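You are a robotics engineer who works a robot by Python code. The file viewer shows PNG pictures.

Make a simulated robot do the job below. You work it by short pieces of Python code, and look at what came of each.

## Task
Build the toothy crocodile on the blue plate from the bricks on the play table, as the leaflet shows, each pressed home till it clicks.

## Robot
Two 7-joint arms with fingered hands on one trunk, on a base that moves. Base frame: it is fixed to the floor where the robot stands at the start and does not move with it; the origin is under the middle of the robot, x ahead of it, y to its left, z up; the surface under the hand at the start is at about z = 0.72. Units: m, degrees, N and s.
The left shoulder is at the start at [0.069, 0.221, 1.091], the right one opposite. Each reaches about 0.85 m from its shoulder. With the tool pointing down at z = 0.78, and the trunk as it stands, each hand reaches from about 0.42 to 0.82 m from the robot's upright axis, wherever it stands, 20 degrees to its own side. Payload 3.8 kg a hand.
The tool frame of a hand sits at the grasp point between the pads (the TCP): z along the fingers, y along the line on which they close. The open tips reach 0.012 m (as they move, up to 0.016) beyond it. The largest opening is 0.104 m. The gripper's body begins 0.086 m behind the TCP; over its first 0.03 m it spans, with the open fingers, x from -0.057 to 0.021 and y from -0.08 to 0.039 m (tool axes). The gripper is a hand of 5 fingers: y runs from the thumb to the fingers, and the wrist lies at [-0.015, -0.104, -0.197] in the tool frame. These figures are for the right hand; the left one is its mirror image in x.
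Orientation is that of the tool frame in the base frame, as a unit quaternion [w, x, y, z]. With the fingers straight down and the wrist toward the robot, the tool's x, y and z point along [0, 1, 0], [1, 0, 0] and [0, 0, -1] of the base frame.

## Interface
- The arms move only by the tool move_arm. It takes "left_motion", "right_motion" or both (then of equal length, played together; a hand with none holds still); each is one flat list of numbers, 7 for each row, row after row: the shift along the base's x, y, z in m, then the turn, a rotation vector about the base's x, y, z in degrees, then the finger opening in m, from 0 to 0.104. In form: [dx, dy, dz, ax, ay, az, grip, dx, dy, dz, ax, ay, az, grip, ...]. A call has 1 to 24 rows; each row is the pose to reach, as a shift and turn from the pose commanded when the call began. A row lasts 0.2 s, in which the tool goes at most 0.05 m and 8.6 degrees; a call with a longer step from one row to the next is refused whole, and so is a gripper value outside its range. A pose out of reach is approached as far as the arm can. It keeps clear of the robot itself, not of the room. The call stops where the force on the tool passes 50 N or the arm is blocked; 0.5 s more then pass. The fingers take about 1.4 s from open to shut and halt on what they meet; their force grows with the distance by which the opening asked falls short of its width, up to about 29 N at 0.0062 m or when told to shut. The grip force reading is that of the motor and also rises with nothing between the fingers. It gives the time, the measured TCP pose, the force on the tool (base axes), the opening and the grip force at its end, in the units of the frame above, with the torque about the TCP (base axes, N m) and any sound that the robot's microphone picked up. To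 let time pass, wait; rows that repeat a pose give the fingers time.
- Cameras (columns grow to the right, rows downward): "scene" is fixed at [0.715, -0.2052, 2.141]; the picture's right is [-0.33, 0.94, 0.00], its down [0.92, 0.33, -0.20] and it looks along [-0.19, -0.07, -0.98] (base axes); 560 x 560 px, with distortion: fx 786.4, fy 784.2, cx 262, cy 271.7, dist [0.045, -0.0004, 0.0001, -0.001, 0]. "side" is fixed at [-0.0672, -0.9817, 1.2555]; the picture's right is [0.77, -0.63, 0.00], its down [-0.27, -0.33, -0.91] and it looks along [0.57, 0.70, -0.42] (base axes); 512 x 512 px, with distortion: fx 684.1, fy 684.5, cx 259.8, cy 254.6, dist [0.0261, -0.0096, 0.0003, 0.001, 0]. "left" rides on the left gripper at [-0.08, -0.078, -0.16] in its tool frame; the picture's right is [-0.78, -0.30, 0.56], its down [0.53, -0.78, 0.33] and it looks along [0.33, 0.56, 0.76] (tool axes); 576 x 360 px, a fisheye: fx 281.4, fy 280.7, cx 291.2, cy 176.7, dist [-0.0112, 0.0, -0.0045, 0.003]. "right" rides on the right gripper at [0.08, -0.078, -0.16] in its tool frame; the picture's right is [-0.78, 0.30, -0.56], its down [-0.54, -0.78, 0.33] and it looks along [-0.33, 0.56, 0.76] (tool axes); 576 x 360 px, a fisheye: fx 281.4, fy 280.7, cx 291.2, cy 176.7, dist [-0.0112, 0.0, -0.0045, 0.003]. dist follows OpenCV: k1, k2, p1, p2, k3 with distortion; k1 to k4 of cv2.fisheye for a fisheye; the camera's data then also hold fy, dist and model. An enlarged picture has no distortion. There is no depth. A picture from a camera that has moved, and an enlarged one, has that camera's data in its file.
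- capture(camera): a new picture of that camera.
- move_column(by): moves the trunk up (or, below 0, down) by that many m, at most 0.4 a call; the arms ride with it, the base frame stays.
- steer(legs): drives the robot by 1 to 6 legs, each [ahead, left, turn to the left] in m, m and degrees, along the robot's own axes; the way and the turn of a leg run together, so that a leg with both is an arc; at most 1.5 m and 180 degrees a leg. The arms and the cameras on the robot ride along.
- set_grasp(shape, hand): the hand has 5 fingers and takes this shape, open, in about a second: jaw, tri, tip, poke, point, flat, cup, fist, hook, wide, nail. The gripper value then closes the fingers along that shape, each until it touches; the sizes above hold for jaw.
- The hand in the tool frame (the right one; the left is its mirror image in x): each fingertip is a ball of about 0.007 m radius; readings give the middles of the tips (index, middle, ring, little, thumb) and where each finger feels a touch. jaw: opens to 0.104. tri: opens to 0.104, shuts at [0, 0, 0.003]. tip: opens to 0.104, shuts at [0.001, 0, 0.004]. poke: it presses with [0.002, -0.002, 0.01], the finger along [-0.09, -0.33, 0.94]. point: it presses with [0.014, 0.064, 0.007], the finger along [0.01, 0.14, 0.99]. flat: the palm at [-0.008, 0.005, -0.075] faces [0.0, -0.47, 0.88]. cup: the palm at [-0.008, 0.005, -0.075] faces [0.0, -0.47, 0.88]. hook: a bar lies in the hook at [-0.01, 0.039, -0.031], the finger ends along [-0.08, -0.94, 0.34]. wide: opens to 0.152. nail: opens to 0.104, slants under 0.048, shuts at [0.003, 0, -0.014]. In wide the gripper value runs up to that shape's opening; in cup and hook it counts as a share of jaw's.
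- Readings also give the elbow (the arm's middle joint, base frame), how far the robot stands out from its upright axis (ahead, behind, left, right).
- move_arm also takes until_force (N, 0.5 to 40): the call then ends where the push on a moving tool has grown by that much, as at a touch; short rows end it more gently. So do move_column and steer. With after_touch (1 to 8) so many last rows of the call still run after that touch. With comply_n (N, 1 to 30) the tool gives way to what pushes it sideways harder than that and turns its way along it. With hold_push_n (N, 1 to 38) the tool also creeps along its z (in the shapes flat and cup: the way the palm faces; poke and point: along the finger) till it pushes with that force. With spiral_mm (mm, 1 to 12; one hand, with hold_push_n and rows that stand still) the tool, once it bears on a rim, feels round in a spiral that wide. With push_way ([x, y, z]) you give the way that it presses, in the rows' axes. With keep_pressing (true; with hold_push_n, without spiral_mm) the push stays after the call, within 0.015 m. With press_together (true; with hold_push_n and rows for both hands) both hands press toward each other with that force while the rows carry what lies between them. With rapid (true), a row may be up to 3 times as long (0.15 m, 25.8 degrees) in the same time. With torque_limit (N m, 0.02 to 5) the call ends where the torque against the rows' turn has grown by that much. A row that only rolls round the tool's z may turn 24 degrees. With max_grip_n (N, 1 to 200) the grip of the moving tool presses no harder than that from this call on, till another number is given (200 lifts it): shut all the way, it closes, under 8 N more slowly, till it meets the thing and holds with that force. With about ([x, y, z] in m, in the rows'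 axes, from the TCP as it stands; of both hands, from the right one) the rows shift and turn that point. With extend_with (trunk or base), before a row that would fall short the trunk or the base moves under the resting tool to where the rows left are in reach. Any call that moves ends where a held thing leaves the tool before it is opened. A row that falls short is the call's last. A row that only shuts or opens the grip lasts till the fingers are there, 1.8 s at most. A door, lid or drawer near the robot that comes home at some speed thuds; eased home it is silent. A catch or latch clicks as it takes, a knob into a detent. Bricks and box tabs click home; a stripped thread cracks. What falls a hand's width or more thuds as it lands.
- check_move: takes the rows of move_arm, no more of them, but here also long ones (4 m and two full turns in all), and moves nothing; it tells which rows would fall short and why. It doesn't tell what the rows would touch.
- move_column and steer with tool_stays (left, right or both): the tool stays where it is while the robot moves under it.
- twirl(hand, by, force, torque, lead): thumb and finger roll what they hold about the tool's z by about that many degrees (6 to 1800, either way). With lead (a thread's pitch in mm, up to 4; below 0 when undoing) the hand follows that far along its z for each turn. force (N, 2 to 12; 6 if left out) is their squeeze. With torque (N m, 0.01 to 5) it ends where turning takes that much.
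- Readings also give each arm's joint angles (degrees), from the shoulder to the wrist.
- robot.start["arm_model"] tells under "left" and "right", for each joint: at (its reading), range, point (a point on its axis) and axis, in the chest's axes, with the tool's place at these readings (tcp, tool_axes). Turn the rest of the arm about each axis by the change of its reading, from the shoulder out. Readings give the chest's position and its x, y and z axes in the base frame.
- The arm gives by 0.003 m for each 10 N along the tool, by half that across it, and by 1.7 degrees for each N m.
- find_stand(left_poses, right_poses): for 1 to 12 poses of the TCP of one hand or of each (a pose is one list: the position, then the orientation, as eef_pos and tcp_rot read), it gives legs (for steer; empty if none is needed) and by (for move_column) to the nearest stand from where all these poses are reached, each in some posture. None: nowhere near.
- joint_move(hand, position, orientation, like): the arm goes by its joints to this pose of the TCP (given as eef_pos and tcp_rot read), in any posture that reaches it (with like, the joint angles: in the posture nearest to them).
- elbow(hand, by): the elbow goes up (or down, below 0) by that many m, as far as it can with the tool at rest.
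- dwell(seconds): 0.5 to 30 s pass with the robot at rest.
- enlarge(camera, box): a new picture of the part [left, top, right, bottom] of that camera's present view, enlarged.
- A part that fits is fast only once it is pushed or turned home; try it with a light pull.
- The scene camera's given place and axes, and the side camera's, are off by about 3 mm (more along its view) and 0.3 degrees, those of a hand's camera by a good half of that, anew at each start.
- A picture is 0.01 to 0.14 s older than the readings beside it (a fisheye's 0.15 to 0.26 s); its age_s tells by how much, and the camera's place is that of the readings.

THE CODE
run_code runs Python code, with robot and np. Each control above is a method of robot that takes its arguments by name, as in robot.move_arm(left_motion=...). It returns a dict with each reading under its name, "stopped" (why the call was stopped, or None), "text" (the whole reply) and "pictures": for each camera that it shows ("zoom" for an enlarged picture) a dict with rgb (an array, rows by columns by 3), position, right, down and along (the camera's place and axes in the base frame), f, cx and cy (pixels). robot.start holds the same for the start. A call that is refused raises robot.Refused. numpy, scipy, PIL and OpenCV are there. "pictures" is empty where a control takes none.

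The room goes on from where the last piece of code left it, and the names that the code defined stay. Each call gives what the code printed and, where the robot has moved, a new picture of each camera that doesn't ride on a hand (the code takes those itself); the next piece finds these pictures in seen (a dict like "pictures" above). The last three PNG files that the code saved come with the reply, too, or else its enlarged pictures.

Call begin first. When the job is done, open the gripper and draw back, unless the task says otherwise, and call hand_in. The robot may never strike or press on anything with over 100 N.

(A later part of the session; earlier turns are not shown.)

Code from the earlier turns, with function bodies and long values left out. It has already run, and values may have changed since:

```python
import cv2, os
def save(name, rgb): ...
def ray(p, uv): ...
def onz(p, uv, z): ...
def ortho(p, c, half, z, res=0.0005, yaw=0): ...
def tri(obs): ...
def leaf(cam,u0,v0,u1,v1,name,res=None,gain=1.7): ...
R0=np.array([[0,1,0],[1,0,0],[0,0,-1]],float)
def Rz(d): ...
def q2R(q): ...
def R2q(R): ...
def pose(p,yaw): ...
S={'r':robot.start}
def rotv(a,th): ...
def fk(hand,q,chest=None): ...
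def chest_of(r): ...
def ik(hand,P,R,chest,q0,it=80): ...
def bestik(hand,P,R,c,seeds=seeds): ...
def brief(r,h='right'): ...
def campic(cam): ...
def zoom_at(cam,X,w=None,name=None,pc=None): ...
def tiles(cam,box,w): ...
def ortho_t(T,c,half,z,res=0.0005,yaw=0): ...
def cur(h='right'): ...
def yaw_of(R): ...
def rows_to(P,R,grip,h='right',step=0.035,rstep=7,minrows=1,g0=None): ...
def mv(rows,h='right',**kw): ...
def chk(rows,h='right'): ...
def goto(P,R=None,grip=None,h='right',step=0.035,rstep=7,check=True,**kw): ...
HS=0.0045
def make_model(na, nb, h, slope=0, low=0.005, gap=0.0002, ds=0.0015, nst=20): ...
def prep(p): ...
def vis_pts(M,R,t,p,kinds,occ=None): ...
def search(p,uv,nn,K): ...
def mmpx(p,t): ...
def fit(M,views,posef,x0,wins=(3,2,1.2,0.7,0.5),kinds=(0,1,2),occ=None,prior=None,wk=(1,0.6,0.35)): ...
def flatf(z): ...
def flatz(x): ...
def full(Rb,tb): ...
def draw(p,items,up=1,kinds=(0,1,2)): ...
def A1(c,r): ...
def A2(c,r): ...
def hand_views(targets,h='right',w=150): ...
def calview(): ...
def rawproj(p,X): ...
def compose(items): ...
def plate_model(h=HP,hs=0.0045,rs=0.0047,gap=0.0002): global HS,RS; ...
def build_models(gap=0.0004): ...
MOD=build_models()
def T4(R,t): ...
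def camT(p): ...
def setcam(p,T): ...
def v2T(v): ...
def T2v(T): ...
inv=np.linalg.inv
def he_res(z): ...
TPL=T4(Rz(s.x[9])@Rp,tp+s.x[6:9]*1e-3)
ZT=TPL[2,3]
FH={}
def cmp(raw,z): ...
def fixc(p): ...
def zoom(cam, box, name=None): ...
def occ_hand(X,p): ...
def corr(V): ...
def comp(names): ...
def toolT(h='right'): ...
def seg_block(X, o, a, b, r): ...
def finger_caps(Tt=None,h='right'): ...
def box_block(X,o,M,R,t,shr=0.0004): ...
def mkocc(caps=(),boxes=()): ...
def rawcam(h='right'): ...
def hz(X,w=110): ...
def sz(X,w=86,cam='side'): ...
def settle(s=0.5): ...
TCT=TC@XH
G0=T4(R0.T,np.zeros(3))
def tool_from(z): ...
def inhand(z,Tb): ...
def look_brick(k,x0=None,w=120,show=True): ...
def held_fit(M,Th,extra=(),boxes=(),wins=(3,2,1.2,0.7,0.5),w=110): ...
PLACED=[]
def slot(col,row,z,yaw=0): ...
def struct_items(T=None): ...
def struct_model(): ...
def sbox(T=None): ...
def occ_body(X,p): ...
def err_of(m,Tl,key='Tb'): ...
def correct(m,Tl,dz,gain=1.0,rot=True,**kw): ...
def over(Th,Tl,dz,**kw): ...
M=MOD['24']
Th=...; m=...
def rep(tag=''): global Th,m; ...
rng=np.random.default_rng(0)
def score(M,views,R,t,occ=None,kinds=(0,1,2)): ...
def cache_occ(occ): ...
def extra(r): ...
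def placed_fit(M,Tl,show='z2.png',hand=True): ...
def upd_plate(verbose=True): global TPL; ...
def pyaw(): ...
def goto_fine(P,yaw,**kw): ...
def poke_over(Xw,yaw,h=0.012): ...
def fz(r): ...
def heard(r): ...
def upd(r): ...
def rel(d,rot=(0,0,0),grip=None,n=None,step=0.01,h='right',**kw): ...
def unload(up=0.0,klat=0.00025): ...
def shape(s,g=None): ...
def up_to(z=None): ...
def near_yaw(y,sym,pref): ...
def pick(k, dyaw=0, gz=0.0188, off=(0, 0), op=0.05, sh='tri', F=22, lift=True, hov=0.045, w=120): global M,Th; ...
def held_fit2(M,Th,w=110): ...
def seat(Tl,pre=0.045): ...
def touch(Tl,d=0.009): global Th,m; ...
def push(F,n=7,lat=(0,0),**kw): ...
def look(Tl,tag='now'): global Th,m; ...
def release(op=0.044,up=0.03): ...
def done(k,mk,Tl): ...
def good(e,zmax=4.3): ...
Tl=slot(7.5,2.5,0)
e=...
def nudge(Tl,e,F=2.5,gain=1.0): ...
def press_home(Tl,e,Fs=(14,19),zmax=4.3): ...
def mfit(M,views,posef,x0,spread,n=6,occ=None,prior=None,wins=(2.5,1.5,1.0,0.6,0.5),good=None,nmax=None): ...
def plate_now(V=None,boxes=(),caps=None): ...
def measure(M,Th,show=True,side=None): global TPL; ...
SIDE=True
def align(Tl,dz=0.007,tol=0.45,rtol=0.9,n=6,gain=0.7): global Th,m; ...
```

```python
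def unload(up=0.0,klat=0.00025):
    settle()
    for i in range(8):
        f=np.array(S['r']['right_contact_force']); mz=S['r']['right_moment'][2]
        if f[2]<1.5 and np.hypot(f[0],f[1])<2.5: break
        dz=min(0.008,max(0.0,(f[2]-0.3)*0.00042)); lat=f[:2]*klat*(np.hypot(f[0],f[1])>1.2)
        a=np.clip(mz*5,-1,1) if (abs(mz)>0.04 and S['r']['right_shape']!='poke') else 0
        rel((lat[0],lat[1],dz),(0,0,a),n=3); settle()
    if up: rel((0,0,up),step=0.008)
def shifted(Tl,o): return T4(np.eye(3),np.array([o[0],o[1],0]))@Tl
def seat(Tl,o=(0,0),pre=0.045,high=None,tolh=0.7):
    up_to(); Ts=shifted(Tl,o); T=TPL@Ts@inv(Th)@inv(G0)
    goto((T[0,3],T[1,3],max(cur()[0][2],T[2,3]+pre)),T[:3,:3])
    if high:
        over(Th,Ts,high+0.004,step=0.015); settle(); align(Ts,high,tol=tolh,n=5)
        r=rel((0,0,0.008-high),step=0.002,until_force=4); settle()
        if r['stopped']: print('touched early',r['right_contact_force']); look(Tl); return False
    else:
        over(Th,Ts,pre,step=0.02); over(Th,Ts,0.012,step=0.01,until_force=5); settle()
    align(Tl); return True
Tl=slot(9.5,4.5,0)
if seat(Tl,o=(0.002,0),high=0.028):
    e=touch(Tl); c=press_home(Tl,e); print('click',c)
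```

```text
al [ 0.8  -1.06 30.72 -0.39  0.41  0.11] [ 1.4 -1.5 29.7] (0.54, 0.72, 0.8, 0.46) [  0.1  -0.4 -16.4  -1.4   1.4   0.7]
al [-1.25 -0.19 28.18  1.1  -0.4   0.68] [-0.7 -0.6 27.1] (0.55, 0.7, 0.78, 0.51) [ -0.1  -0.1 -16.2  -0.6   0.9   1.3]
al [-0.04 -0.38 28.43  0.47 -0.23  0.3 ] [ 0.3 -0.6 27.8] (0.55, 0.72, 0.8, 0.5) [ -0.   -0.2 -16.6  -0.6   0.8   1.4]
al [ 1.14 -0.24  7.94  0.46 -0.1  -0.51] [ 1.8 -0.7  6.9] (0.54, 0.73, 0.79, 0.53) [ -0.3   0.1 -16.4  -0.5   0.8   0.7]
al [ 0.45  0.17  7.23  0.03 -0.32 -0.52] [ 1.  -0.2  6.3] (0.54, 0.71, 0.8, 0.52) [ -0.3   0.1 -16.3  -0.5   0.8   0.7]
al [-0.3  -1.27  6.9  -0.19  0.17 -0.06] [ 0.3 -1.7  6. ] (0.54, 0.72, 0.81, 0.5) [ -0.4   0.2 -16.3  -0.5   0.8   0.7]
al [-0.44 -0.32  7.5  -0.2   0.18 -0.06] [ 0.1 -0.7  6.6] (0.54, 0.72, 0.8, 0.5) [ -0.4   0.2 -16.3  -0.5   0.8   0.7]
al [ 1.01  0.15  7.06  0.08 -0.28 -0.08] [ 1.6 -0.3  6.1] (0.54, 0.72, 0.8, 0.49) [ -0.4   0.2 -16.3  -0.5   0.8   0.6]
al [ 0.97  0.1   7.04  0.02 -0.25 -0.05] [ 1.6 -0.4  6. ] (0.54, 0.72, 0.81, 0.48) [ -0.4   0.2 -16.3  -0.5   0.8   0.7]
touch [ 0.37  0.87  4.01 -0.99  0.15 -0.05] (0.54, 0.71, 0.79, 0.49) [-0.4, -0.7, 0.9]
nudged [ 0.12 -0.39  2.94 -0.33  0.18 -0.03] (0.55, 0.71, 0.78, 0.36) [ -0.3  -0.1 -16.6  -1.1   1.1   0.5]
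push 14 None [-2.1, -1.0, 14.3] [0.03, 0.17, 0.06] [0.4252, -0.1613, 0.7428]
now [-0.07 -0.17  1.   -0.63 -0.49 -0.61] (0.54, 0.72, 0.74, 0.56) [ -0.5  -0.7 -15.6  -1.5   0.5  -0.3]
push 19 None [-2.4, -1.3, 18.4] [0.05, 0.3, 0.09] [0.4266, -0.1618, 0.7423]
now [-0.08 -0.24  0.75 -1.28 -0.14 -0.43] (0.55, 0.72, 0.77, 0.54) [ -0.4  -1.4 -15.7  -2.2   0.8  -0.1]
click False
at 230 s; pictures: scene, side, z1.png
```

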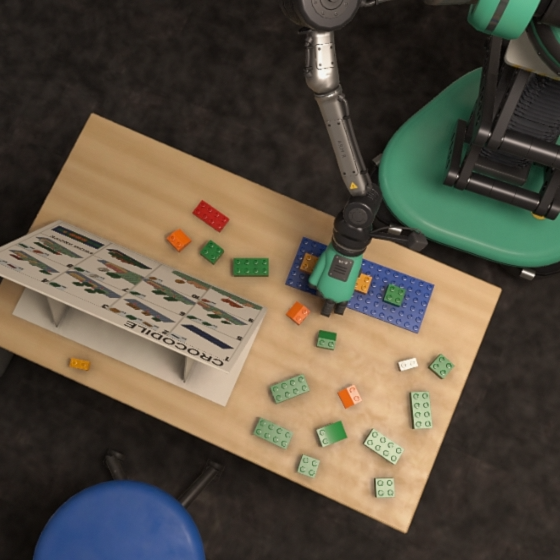

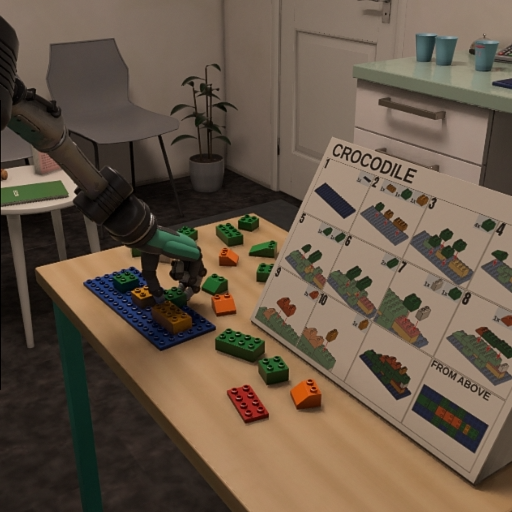

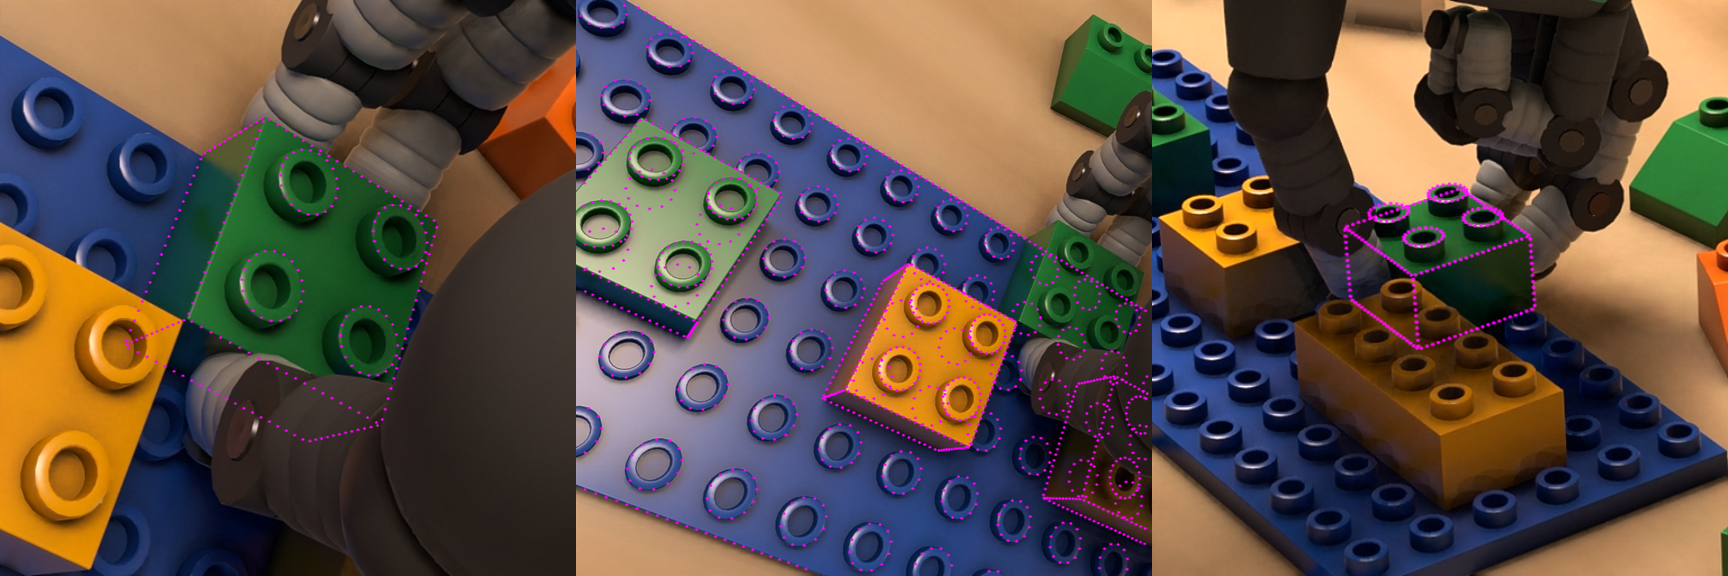

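```python
def poke(Tl,M,o=(0,0),Fs=(14,20,27),yaw=None,top=None,stay=False):
    up_to(); shape('poke'); upd_plate(False)
    yaw=pyaw() if yaw is None else yaw
    top=M['h']+0.003 if top is None else top
    Xw=(TPL@Tl@np.array([o[0],o[1],top,1]))[:3]+Rz(yaw)@np.array([-0.0025,-0.001,0])
    R=Rz(yaw)@R0; tip=np.array(S['r']['right_fingertips'][0]); P=Xw+[0,0,0.007]-R@tip
    goto((P[0],P[1],max(cur()[0][2],P[2]+0.03)),R,grip=0.0); goto(P+[0,0,0.014],R,step=0.012); settle()
    # true place of the hand from its camera
    Tt=hand_pose(); d=P+[0,0,0.008]-Tt[:3,3]; rel(d,step=0.004); settle()
    c0=S.get('click',0)
    r=rel((0,0,-0.018),n=12,until_force=4)
    if not r['stopped']: print('no touch')
    c=S.get('click',0)>c0
    for F in Fs:
        c=push(F) or c; print('  tip',S['r']['right_fingertips'][0],S['r'].get('right_touch',[None])[0])
        if c: break
    if not stay: unload(0.015); up_to()
    return c
def hand_pose():
    c=cur()[0]; cl=inv(TPL)@np.r_[c,1]; dirn=(inv(TPL)@toolT()@G0)[:3,1]
    far=(TPL@np.array([np.clip(cl[0]+0.04*dirn[0],-0.02,0.02),np.clip(cl[1]+0.045*dirn[1],-0.08,0.08),0.015,1]))[:3]
    zw=hz(far,190); Ca=camT(zw); Cb=toolT()@TCT; zw=setcam(zw,Ca@v2T(0.5*T2v(inv(Ca)@Cb)))
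    x,i1=mfit(struct_model(),[zw],full(TPL[:3,:3],TPL[:3,3]),np.zeros(6),np.array([1.2,1.2,1.2,.05,.05,.1]),n=4,nmax=12,good=0.5,occ=lambda X,p:mkocc((),sbox())(X,p)|occ_hand(X,p),prior=[3,3,3,.15,.15,.5])
    print('hand_pose',np.round(x,1),i1['score'])
    if i1['score']<0.35 or np.abs(x[:3]).max()>4: return toolT()
    D=TPL@inv(T4(*full(TPL[:3,:3],TPL[:3,3])(x))); return tool_from(setcam(zw,D@camT(zw)))
release(); done('g22e','22',Tl)
c=poke(Tl,M); print('click',c); done('g22e','22',Tl)
```

```text
plate [ 394.38 -130.48   -1.68] [-0.67 -1.51 -0.42] {'n': 4988, 'inl': 0.77, 'med': 0.131, 'score': 0.58}
placed g22e [ 0.07  0.03  0.74 -1.09 -0.31 -0.32] {'n': 214, 'inl': 0.76, 'med': 0.155, 'score': 0.51}
hand_pose [ 0.  -0.2  1.   0.   0.1 -0.1] 0.63
push 14 None [-0.7, -3.1, 13.7] [-0.01, -0.07, -0.03] [0.4197, -0.1661, 0.757]
  tip [0.0025, 0.0001, 0.003] [0.0049, 0.0017, 0.01]
HEARD click
push 20 None [-0.2, -3.8, 20.6] [0.03, -0.05, 0.03] [0.4196, -0.1663, 0.7558]
  tip [0.002, -0.0009, 0.0033] [0.005, 0.0025, 0.0106]
click True
plate [ 387.74 -130.56   -2.98] [-6.64 -0.07 -1.3 ] {'n': 5494, 'inl': 0.8, 'med': 0.122, 'score': 0.6}
placed g22e [ 0.04 -0.13  0.06 -0.38  0.04 -0.16] {'n': 306, 'inl': 0.87, 'med': 0.104, 'score': 0.6}
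at 257 s; pictures: scene, side, z2.png
```

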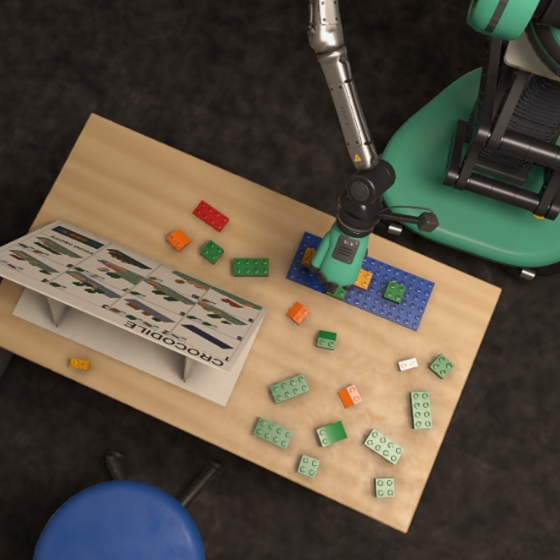

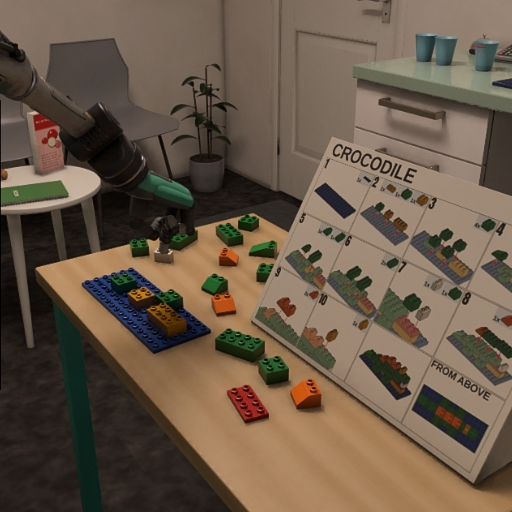

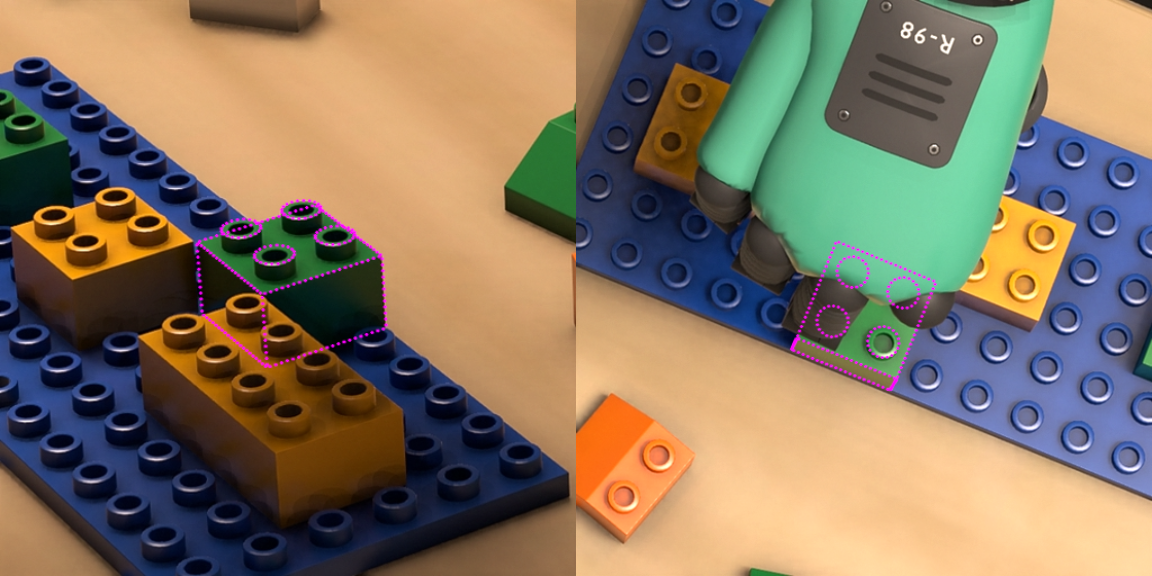

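```python
def unload(up=0.0,klat=0.0002):
    settle()
    for i in range(8):
        f=np.array(S['r']['right_contact_force']); mz=S['r']['right_moment'][2]
        print('   unload',f,mz,S['r']['right_eef_pos'])
        if f[2]<1.5 and np.hypot(f[0],f[1])<2.5: break
        dz=min(0.008,max(0.0,(f[2]-0.3)*0.00042)); lat=f[:2]*klat*(np.hypot(f[0],f[1])>1.2)
        a=np.clip(mz*5,-1,1) if (abs(mz)>0.04 and S['r']['right_shape']!='poke') else 0
        rel((lat[0],lat[1],dz),(0,0,a),n=3); settle()
    if up: rel((0,0,up),step=0.008); print('   up',S['r']['right_eef_pos'])
pick('g22f',op=0.048,gz=0.020)
Tl=slot(5.5,4.5,0)
if seat(Tl,o=(0.002,0),high=0.028):
    e=touch(Tl); c=press_home(Tl,e); print('click',c)
```

```text
pick [ -3.   -2.3 -24.2   0.1   0.1   0.2] 0.97
pick [ -1.4  -0.4 -22.6  -0.1   0.2   0. ] 0.94
pick [ 1.7  0.6 -1.2  0.3 -0.3 -0.1] 0.96
grip 0.0238 22.9 [-0.1, 0.2, -0.4]
held [  0.2  -0.1 -19.   -0.9   0.6  -0.4] {'n': 160, 'inl': 0.97, 'med': 0.047, 'score': 0.68}
al [ 0.31  1.12 32.46  0.71  0.32 -0.03] [ 1.   0.7 31.5] (0.55, 0.69, 0.8, 0.41) [ -0.3   0.2 -18.1  -0.4   1.2  -0.4]
al [ 1.05  0.15 29.23 -0.2  -0.49 -0.99] [ 1.6 -0.2 28.3] (0.55, 0.69, 0.79, 0.44) [ -0.3   0.5 -18.   -0.9   0.5  -1.3]
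al [-0.39 -0.32 28.61 -0.39  0.23 -0.05] [ 0.2 -0.7 27.7] (0.55, 0.69, 0.8, 0.47) [ -0.4   0.5 -18.   -0.9   0.8  -1.2]
al [ 1.53 -1.07  8.85 -0.13  0.53  0.45] [ 2.1 -1.4  8. ] (0.54, 0.7, 0.81, 0.5) [ -0.4   0.3 -18.1  -0.5   1.1  -0.7]
al [ 0.21 -0.27  6.79 -0.22  0.25 -0.04] [ 0.9 -0.6  5.9] (0.54, 0.69, 0.8, 0.5) [ -0.5   0.3 -18.   -0.6   1.3  -0.6]
touch [-1.43  0.38  4.1  -0.28  0.28  0.53] (0.54, 0.71, 0.79, 0.49) [0.8, -0.6, 1.0]
nudged [-0.22 -0.31  3.35 -0.5   0.45 -0.21] (0.54, 0.71, 0.77, 0.51) [ -0.7   0.1 -17.8  -0.9   1.6  -0.2]
HEARD click
push 14 None [-3.0, -3.9, 13.0] [-0.03, 0.12, -0.03] [0.4234, -0.1026, 0.7437]
now [-0.08 -0.28  0.04 -0.44  0.48  0.09] (0.53, 0.71, 0.79, 0.53) [ -1.1   0.5 -17.1  -0.8   1.8   0.2]
click True
at 289 s; pictures: scene, side, z1.png
```

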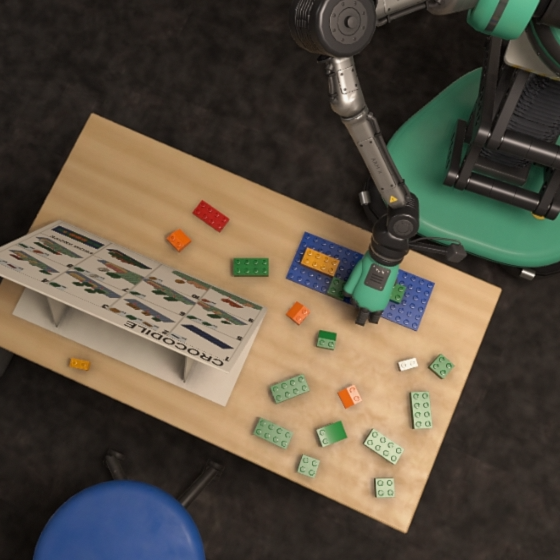

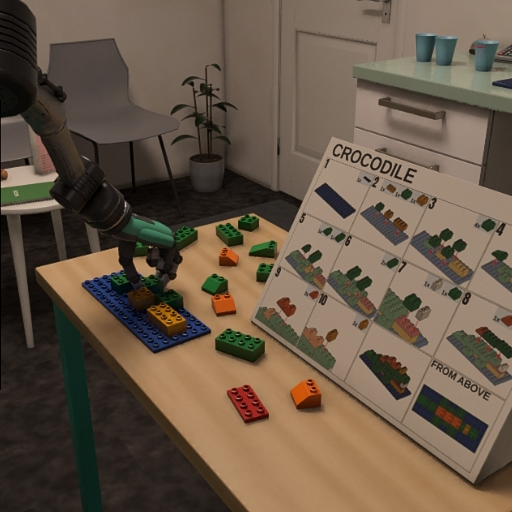

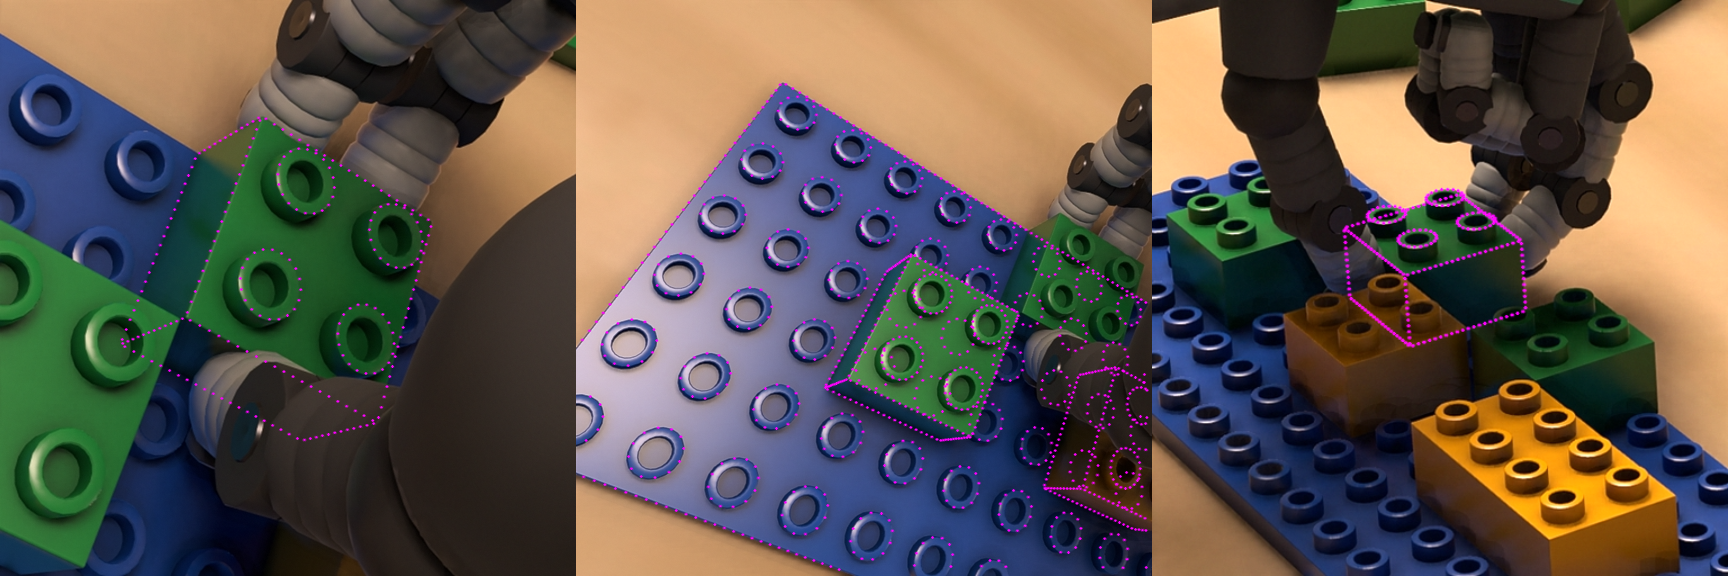

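```python
release(); done('g22f','22',Tl)
pick('g22c',op=0.048,gz=0.020,off=(0,0.003))
Tl=slot(9.5,0.5,0,90)
if seat(Tl,o=(-0.002,0),high=0.028):
    e=touch(Tl)
```

```text
unload [-3.5 -2.7 13.2] -0.04 [0.4234, -0.1026, 0.7436]
   unload [ 1.4 -0.5  2.3] 0.05 [0.4231, -0.1027, 0.7442]
   unload [1.5 0.4 2.9] 0.06 [0.4226, -0.102, 0.7435]
   unload [-1.1 -0.3  3.6] -0.01 [0.4227, -0.102, 0.7434]
   unload [-1.2  0.3 -0.4] 0.03 [0.4228, -0.1021, 0.744]
plate [ 387.21 -129.97   -3.43] [-0.66  0.37 -0.55] {'n': 5234, 'inl': 0.79, 'med': 0.133, 'score': 0.56}
placed g22f [-0.01  0.1   0.03 -0.37  0.27 -0.19] {'n': 238, 'inl': 0.82, 'med': 0.12, 'score': 0.51}
Traceback (most recent call last):
  File "code47", line 3, in <module>
    pick('g22c',op=0.048,gz=0.020,off=(0,0.003))
    ~~~~^^^^^^^^^^^^^^^^^^^^^^^^^^^^^^^^^^^^^^^^
  File "code38", line 42, in pick
    P,R=hand_at(b,ZT,0); goto((P[0],P[1],max(cur()[0][2],ZS)),R)
                         ~~~~^^^^^^^^^^^^^^^^^^^^^^^^^^^^^^^^^^^
  File "code15", line 13, in goto
    if not ok: raise RuntimeError(tx)
               ^^^^^^^^^^^^^^^^^^^^^^
RuntimeError: right hand would fall short: row 4, 5 (row 4: joint 1, 2 at its end (1 is at the shoulder); short by 0.011 m and 1.0 degrees; another posture of the arm reaches the last pose; with extend_with the robot looks for a place from which the rows are in reach)
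right fingertips at the last pose, as now bent (base frame): [[0.523, 0.051, 0.828], [0.517, 0.035, 0.828], [0.475, 0.035, 0.887], [0.469, 0.025, 0.893], [0.462, 0.068, 0.828]]
at 299 s; pictures: scene, side, z2.png
```

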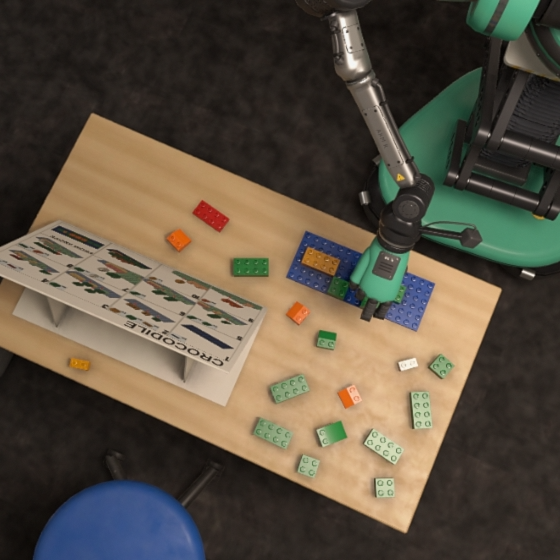

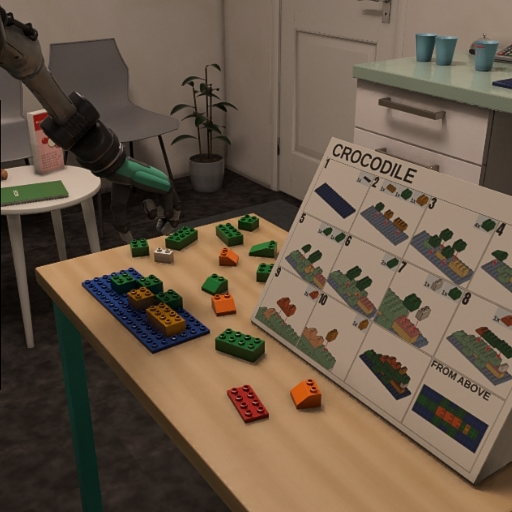

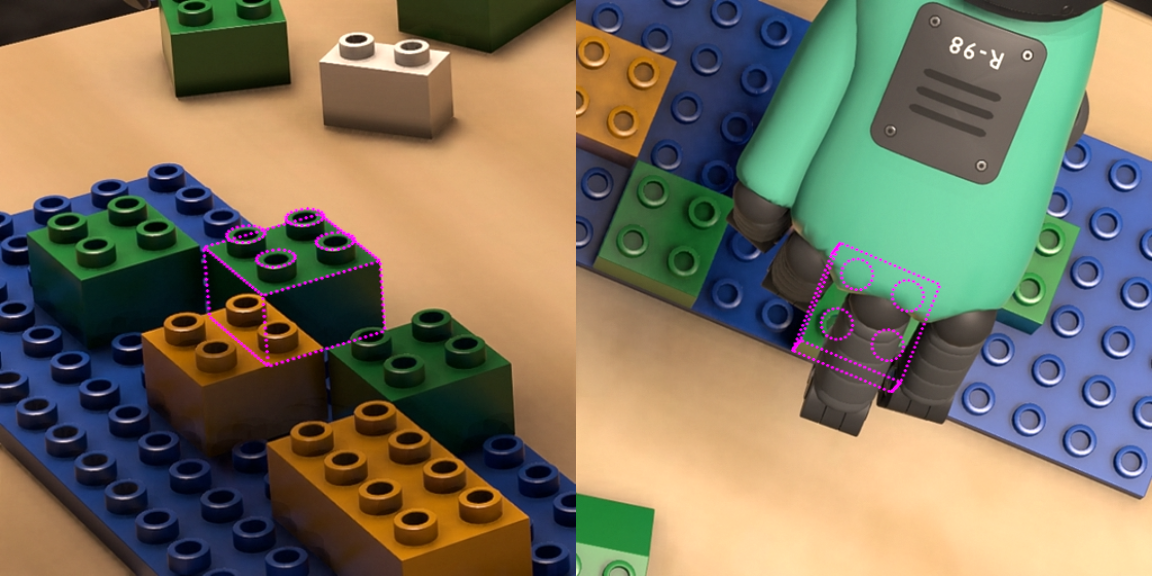

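```python
FH['g22c'][2]+=90
pick('g22c',op=0.048,gz=0.020,off=(0,0.003))
Tl=slot(9.5,0.5,0,90)
if seat(Tl,o=(-0.002,0),high=0.028):
    e=touch(Tl)
```

```text
Traceback (most recent call last):
  File "code48", line 3, in <module>
    pick('g22c',op=0.048,gz=0.020,off=(0,0.003))
    ~~~~^^^^^^^^^^^^^^^^^^^^^^^^^^^^^^^^^^^^^^^^
  File "code38", line 43, in pick
    goto(*hand_at(b,ZT,hov),step=0.02); settle()
    ~~~~^^^^^^^^^^^^^^^^^^^^^^^^^^^^^^
  File "code15", line 13, in goto
    if not ok: raise RuntimeError(tx)
               ^^^^^^^^^^^^^^^^^^^^^^
RuntimeError: right hand would fall short: row 1, 2, 3 (row 1: joint 1, 2 at its end (1 is at the shoulder); short by 0.016 m and 0.0 degrees; another posture of the arm reaches the last pose; with extend_with the robot looks for a place from which the rows are in reach)
right fingertips at the last pose, as now bent (base frame): [[0.492, 0.088, 0.78], [0.508, 0.081, 0.78], [0.508, 0.04, 0.839], [0.518, 0.034, 0.846], [0.475, 0.027, 0.781]]
at 303 s; pictures: scene, side
```

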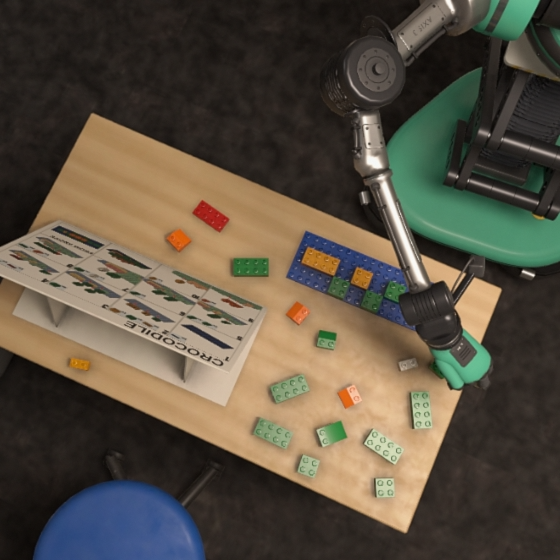

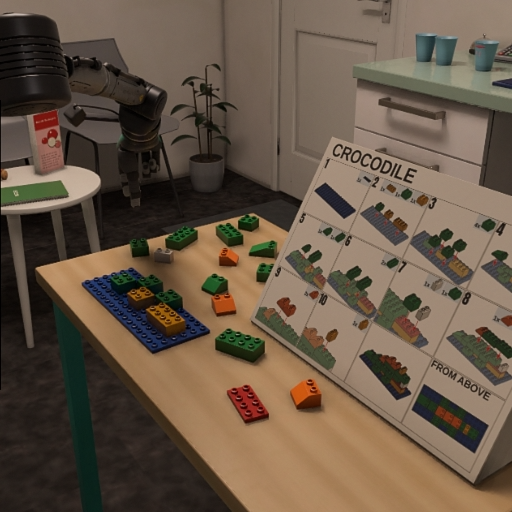

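```python
print(S['r']['right_joint angles'],S['r']['right_elbow'])
r=upd(robot.elbow(hand='right',by=-0.2)); print(extra(r),r['right_joint angles'],r['right_elbow'],r['right_eef_pos'])
print(chk(rows_to(cur()[0]-[0,0,0.09],cur()[1],0.048)))
```

```text
[-66.8, 146.6, 63.3, 80.4, 126.1, -39.3, -37.9] [0.2094, -0.2408, 1.1268]
['right hand out of reach, approached as far as the arm can: row 1'] [-66.8, 146.5, 63.3, 80.4, 126.0, -39.3, -37.8] [0.2094, -0.2408, 1.1268] [0.4868, 0.0523, 0.8322]
(False, 'right hand would fall short: row 1, 2, 3 (row 1: joint 1, 2 at its end (1 is at the shoulder); short by 0.03 m and 0.0 degrees; another posture of the arm reaches the last pose; with extend_with the robot looks for a place from which the rows are in reach)\nright fingertips at the last pose, as now bent (base frame): [[0.492, 0.086, 0.738], [0.508, 0.079, 0.738], [0.508, 0.038, 0.797], [0.518, 0.031, 0.803], [0.475, 0.025, 0.738]]')
at 303 s; pictures: scene, side
```

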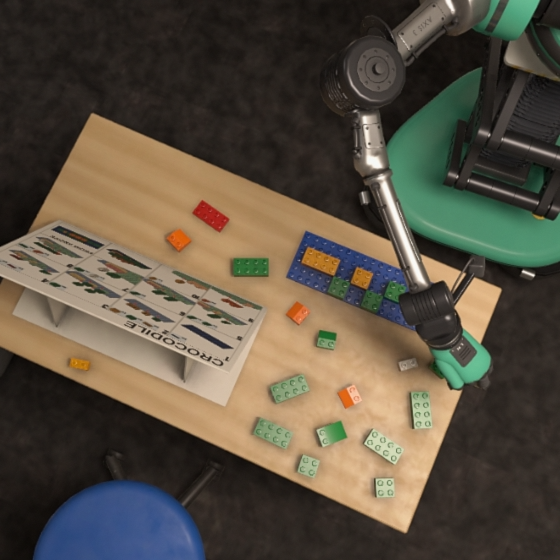

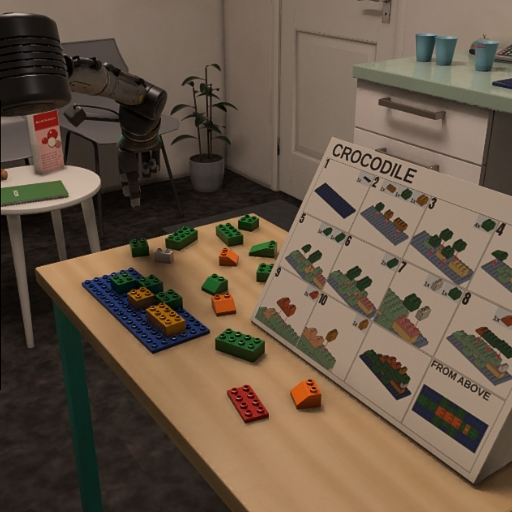

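```python
goto((0.40,-0.10,0.93),20); r=settle(); qn=np.array(r['right_joint angles']); print(qn)
ch=chest_of(r)
for P,yw in [((0.40,-0.10,0.93),20),((0.40,-0.10,0.745),-4),((0.36,-0.16,0.745),86),((0.487,0.052,0.74),67),((0.487,0.052,0.74),-23)]:
    q,err,mg,pts=ik('right',np.array(P),Rz(yw)@R0,ch,[40,45,-30,100,30,-70,30]); print(P,yw,np.round(q),round(err,4),round(mg),np.round(pts[3],2))
q,err,mg,pts=ik('right',np.array((0.40,-0.10,0.93)),Rz(20)@R0,ch,[40,45,-30,100,30,-70,30])
for f in np.linspace(0,1,7):
    p,Rt,pts,_=fk('right',qn+(q-qn)*f,ch); print(np.round(p,3),np.round(Rt[:,2],2),np.round(pts[3],2))
```

```text
[-15.1 126.2  23.  119.8  93.3 -34.5  34.8]
(0.4, -0.1, 0.93) 20 [ 64.  66. -41. 121.  67. -76.  27.] 0.0 23 [ 0.08 -0.36  1.02]
(0.4, -0.1, 0.745) -4 [ 33.  52. -37. 118.  26. -73.  51.] 0.0 26 [ 0.04 -0.32  0.92]
(0.36, -0.16, 0.745) 86 [ 41.  61. -35.  93.  99. -75. -72.] 0.0 40 [ 0.05 -0.35  0.96]
(0.487, 0.052, 0.74) 67 [ 62.  26. -52.  74.  73. -64. -38.] 0.0 49 [ 0.17 -0.21  0.93]
(0.487, 0.052, 0.74) -23 [ 54.  15. -52.  86.   6. -90.  69.] 0.0 25 [ 0.16 -0.16  0.89]
[ 0.403 -0.1    0.928] [-0.01  0.   -1.  ] [ 0.06 -0.33  1.24]
[ 0.4   -0.177  0.945] [ 0.03 -0.02 -1.  ] [ 0.01 -0.36  1.21]
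[ 0.39  -0.22   0.944] [ 0.03 -0.   -1.  ] [-0.02 -0.38  1.17]
[ 0.383 -0.228  0.932] [ 0.02  0.04 -1.  ] [-0.02 -0.39  1.12]
[ 0.385 -0.205  0.92 ] [-0.    0.07 -1.  ] [-0.01 -0.39  1.07]
[ 0.393 -0.158  0.918] [-0.01  0.06 -1.  ] [ 0.03 -0.38  1.04]
[ 0.4  -0.1   0.93] [-0.  0. -1.] [ 0.08 -0.36  1.02]
at 305 s; pictures: scene, side
```

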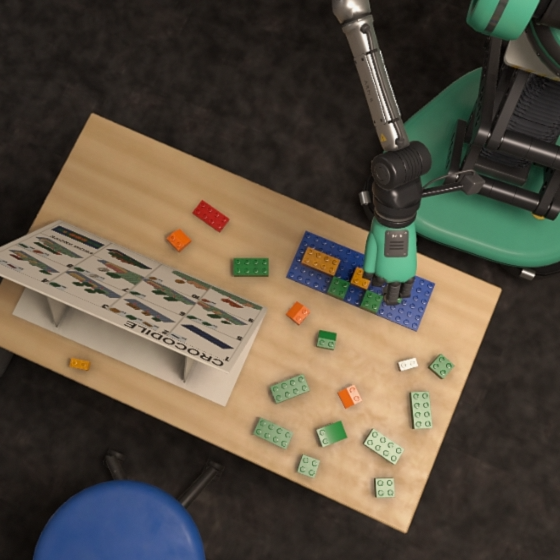

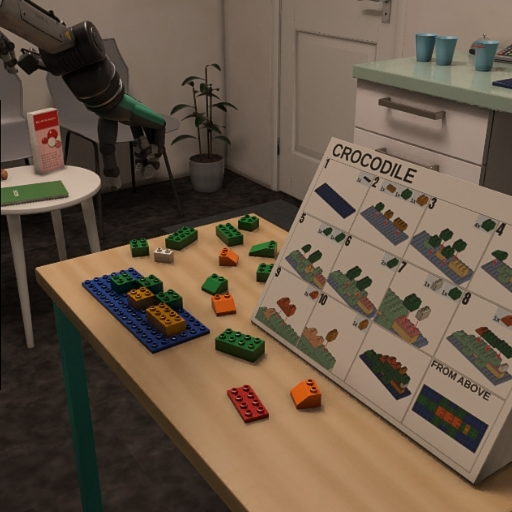

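```python
r=upd(robot.joint_move(hand='right',position=[0.40,-0.10,0.93],orientation=R2q(Rz(20)@R0),like=[float(v) for v in q])); print(extra(r),r['right_joint angles'],r['right_elbow'],r['right_eef_pos'])
pick('g22c',op=0.048,gz=0.020,off=(0,0.003)); print(S['r']['right_joint angles'],S['r']['right_elbow'])
Tl=slot(9.5,0.5,0,90)
if seat(Tl,o=(-0.002,0),high=0.028):
    e=touch(Tl)
print(S['r']['right_joint angles'],S['r']['right_elbow'])
```

```text
[] [62.6, 64.3, -38.4, 120.6, 66.6, -77.7, 26.5] [0.0783, -0.3547, 1.0151] [0.3998, -0.1007, 0.9306]
pick [ -1.7  -2.  -22.1   0.1  -0.   -0.2] 0.97
pick [ -0.3   1.2 -21.8   0.    0.1  -0.3] 0.98
pick [ 0.8 -0.1 -0.6  0.  -0.   0.3] 0.96
grip 0.0235 21.8 [-0.3, 0.6, -0.2]
held [  1.1  -3.3 -19.4  -0.    1.5  -0.3] {'n': 138, 'inl': 0.87, 'med': 0.064, 'score': 0.69}
[69.9, 29.5, -51.9, 80.5, 76.3, -71.2, -29.8] [0.1864, -0.2242, 0.9679]
al [ 1.59  2.58 33.   -0.64 -0.62 -0.62] [ 2.5  1.9 31.1] (0.63, 0.64, 0.75, 0.63) [ -0.   -2.2 -17.1  -0.4   0.7  -1. ]
al [-1.03  0.29 27.21  0.13  0.56 -0.02] [-0.4 -0.1 26.2] (0.62, 0.62, 0.7, 0.67) [ -0.2  -2.2 -17.2  -0.5   1.1  -1. ]
al [ 0.    0.9  27.06  0.44 -0.38  0.35] [ 1.1  0.2 25.3] (0.62, 0.61, 0.71, 0.66) [ -0.4  -2.1 -16.9  -0.3   0.5  -0.5]
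al [-0.18 -0.07 28.48 -0.39 -0.09 -0.34] [ 0.9 -0.7 26.7] (0.62, 0.62, 0.73, 0.69) [ -0.4  -2.  -16.9  -0.5   0.6  -0.8]
al [-0.02  3.09  7.12 -0.09 -0.11 -0.22] [1.  2.3 5.6] (0.62, 0.55, 0.66, 0.73) [ -0.3  -2.  -17.2  -0.5   0.6  -0.7]
al [ 1.51  0.14  7.32  0.08 -0.05  0.19] [ 2.5 -0.5  5.8] (0.62, 0.52, 0.71, 0.72) [ -0.3  -2.  -17.1  -0.4   0.4  -0.5]
al [ 0.57  0.32  6.84  0.9   0.2  -1.18] [ 1.6 -0.5  5.2] (0.61, 0.51, 0.72, 0.73) [ -0.5  -2.  -17.2   0.3   0.8  -1.8]
al [-0.53  0.35  7.48  0.47 -0.07 -0.79] [ 0.4 -0.2  6. ] (0.62, 0.51, 0.71, 0.72) [ -0.4  -2.3 -17.3   0.2   0.7  -1.9]
al [ 0.5  -0.36  6.76 -0.02  0.29  0.47] [ 1.2 -0.9  5.4] (0.62, 0.52, 0.7, 0.72) [ -0.3  -2.5 -17.4   0.5   0.8  -1.1]
al [ 0.07 -0.41  6.69  0.53 -0.42  3.99] [ 0.8 -1.1  5.7] (0.62, 0.52, 0.69, 0.66) [ -0.4  -3.2 -17.8   1.    0.4   2.5]
touch [-0.27  0.26  3.85 -0.47 -0.98  0.69] (0.62, 0.54, 0.72, 0.68) [1.0, 0.6, 1.6]
[42.2, 64.1, -38.8, 94.6, 103.7, -73.4, -74.8] [0.0437, -0.3568, 0.9751]
at 342 s; pictures: scene, side, z1.png
```

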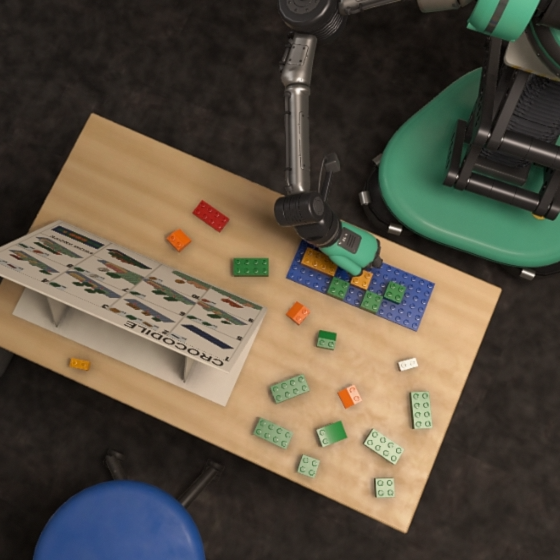

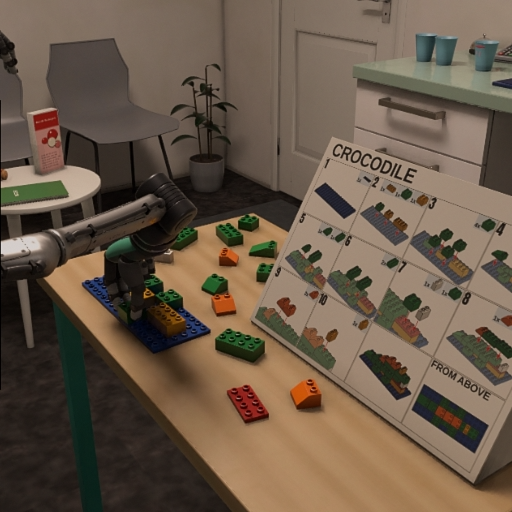

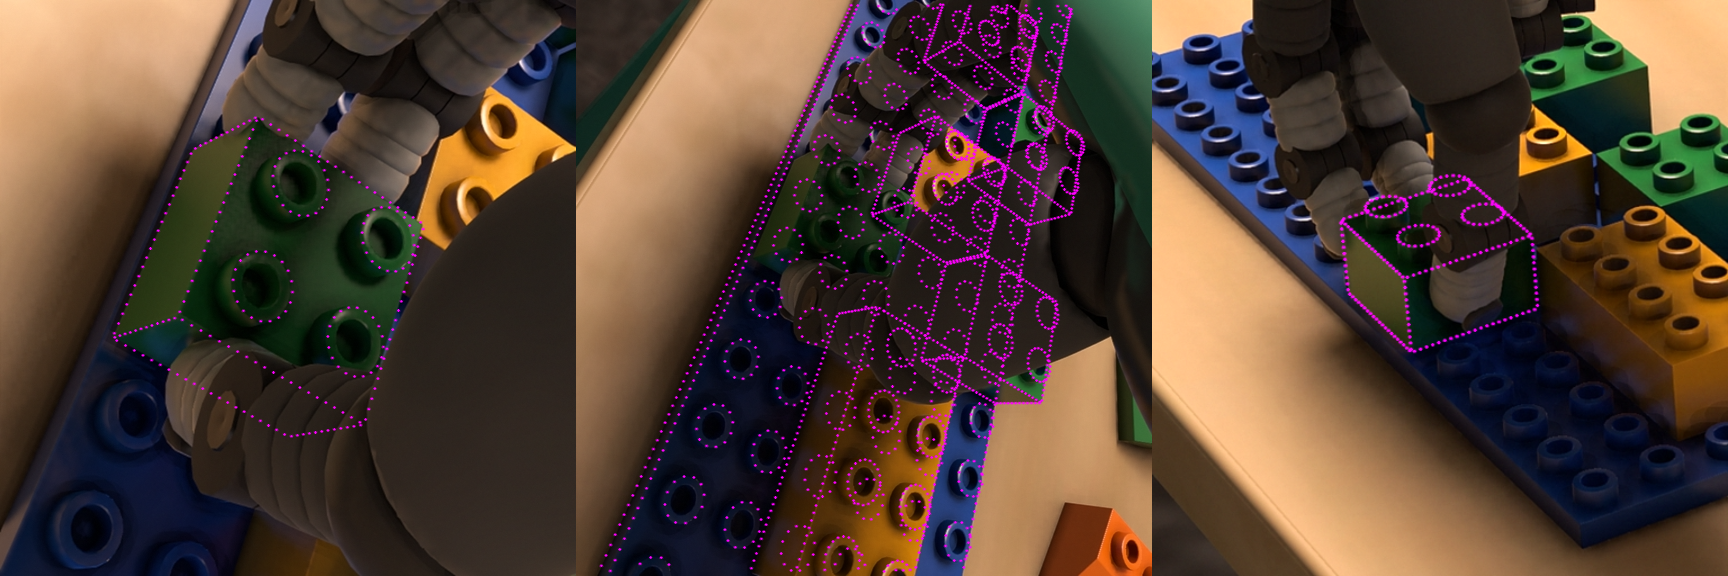

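```python
c=press_home(Tl,e); print('click',c)
release(op=0.042); done('g22c','22',Tl)
if not c:
    c=poke(Tl,M); print('click',c); done('g22c','22',Tl)
far=[pose((0.7215,0.0214,0.739),21),pose((0.7325,-0.113,0.739),0),pose((0.666,-0.092,0.735),40),pose((0.70,-0.189,0.739),-5)]
print(robot.find_stand(right_poses=far)['text'])
print(robot.find_stand(right_poses=far+[pose((0.39,-0.13,0.80),-3)])['text'])
print(S['r']['robot x, y, heading'],S['r']['trunk travel left (down, up)'])
```

```text
HEARD click
push 14 None [-1.7, -0.8, 13.9] [-0.07, 0.04, -0.01] [0.3518, -0.1612, 0.7422]
now [-0.05  0.05  0.5  -0.54 -0.59  0.04] (0.61, 0.52, 0.68, 0.57) [ -0.5  -1.6 -16.6   0.    0.2  -1.1]
click True
   unload [-2.8 -0.6 13.3] 0.0 [0.3519, -0.1612, 0.7421]
   unload [0.3 0.6 3.8] -0.05 [0.3515, -0.1614, 0.7427]
   unload [ 0.  -1.5  3. ] -0.05 [0.35, -0.1606, 0.7431]
   unload [-0.6 -0.2 -0.9] -0.02 [0.3505, -0.1609, 0.7458]
plate [ 387.59 -130.04   -2.2 ] [-0.41  0.55  0.88] {'n': 6361, 'inl': 0.8, 'med': 0.122, 'score': 0.64}
placed g22c [-0.18  0.12  0.12 -0.07 -0.04 -0.22] {'n': 334, 'inl': 0.87, 'med': 0.104, 'score': 0.52}
legs: [[0.15, 0.075, 0.0]]
by: -0.1
legs: [[0.225, 0.225, 0.0]]
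by: -0.1
[-0.1194, 0.1216, -0.0] [-0.173, 0.283]
at 352 s; pictures: scene, side, z1.png, z2.png
```

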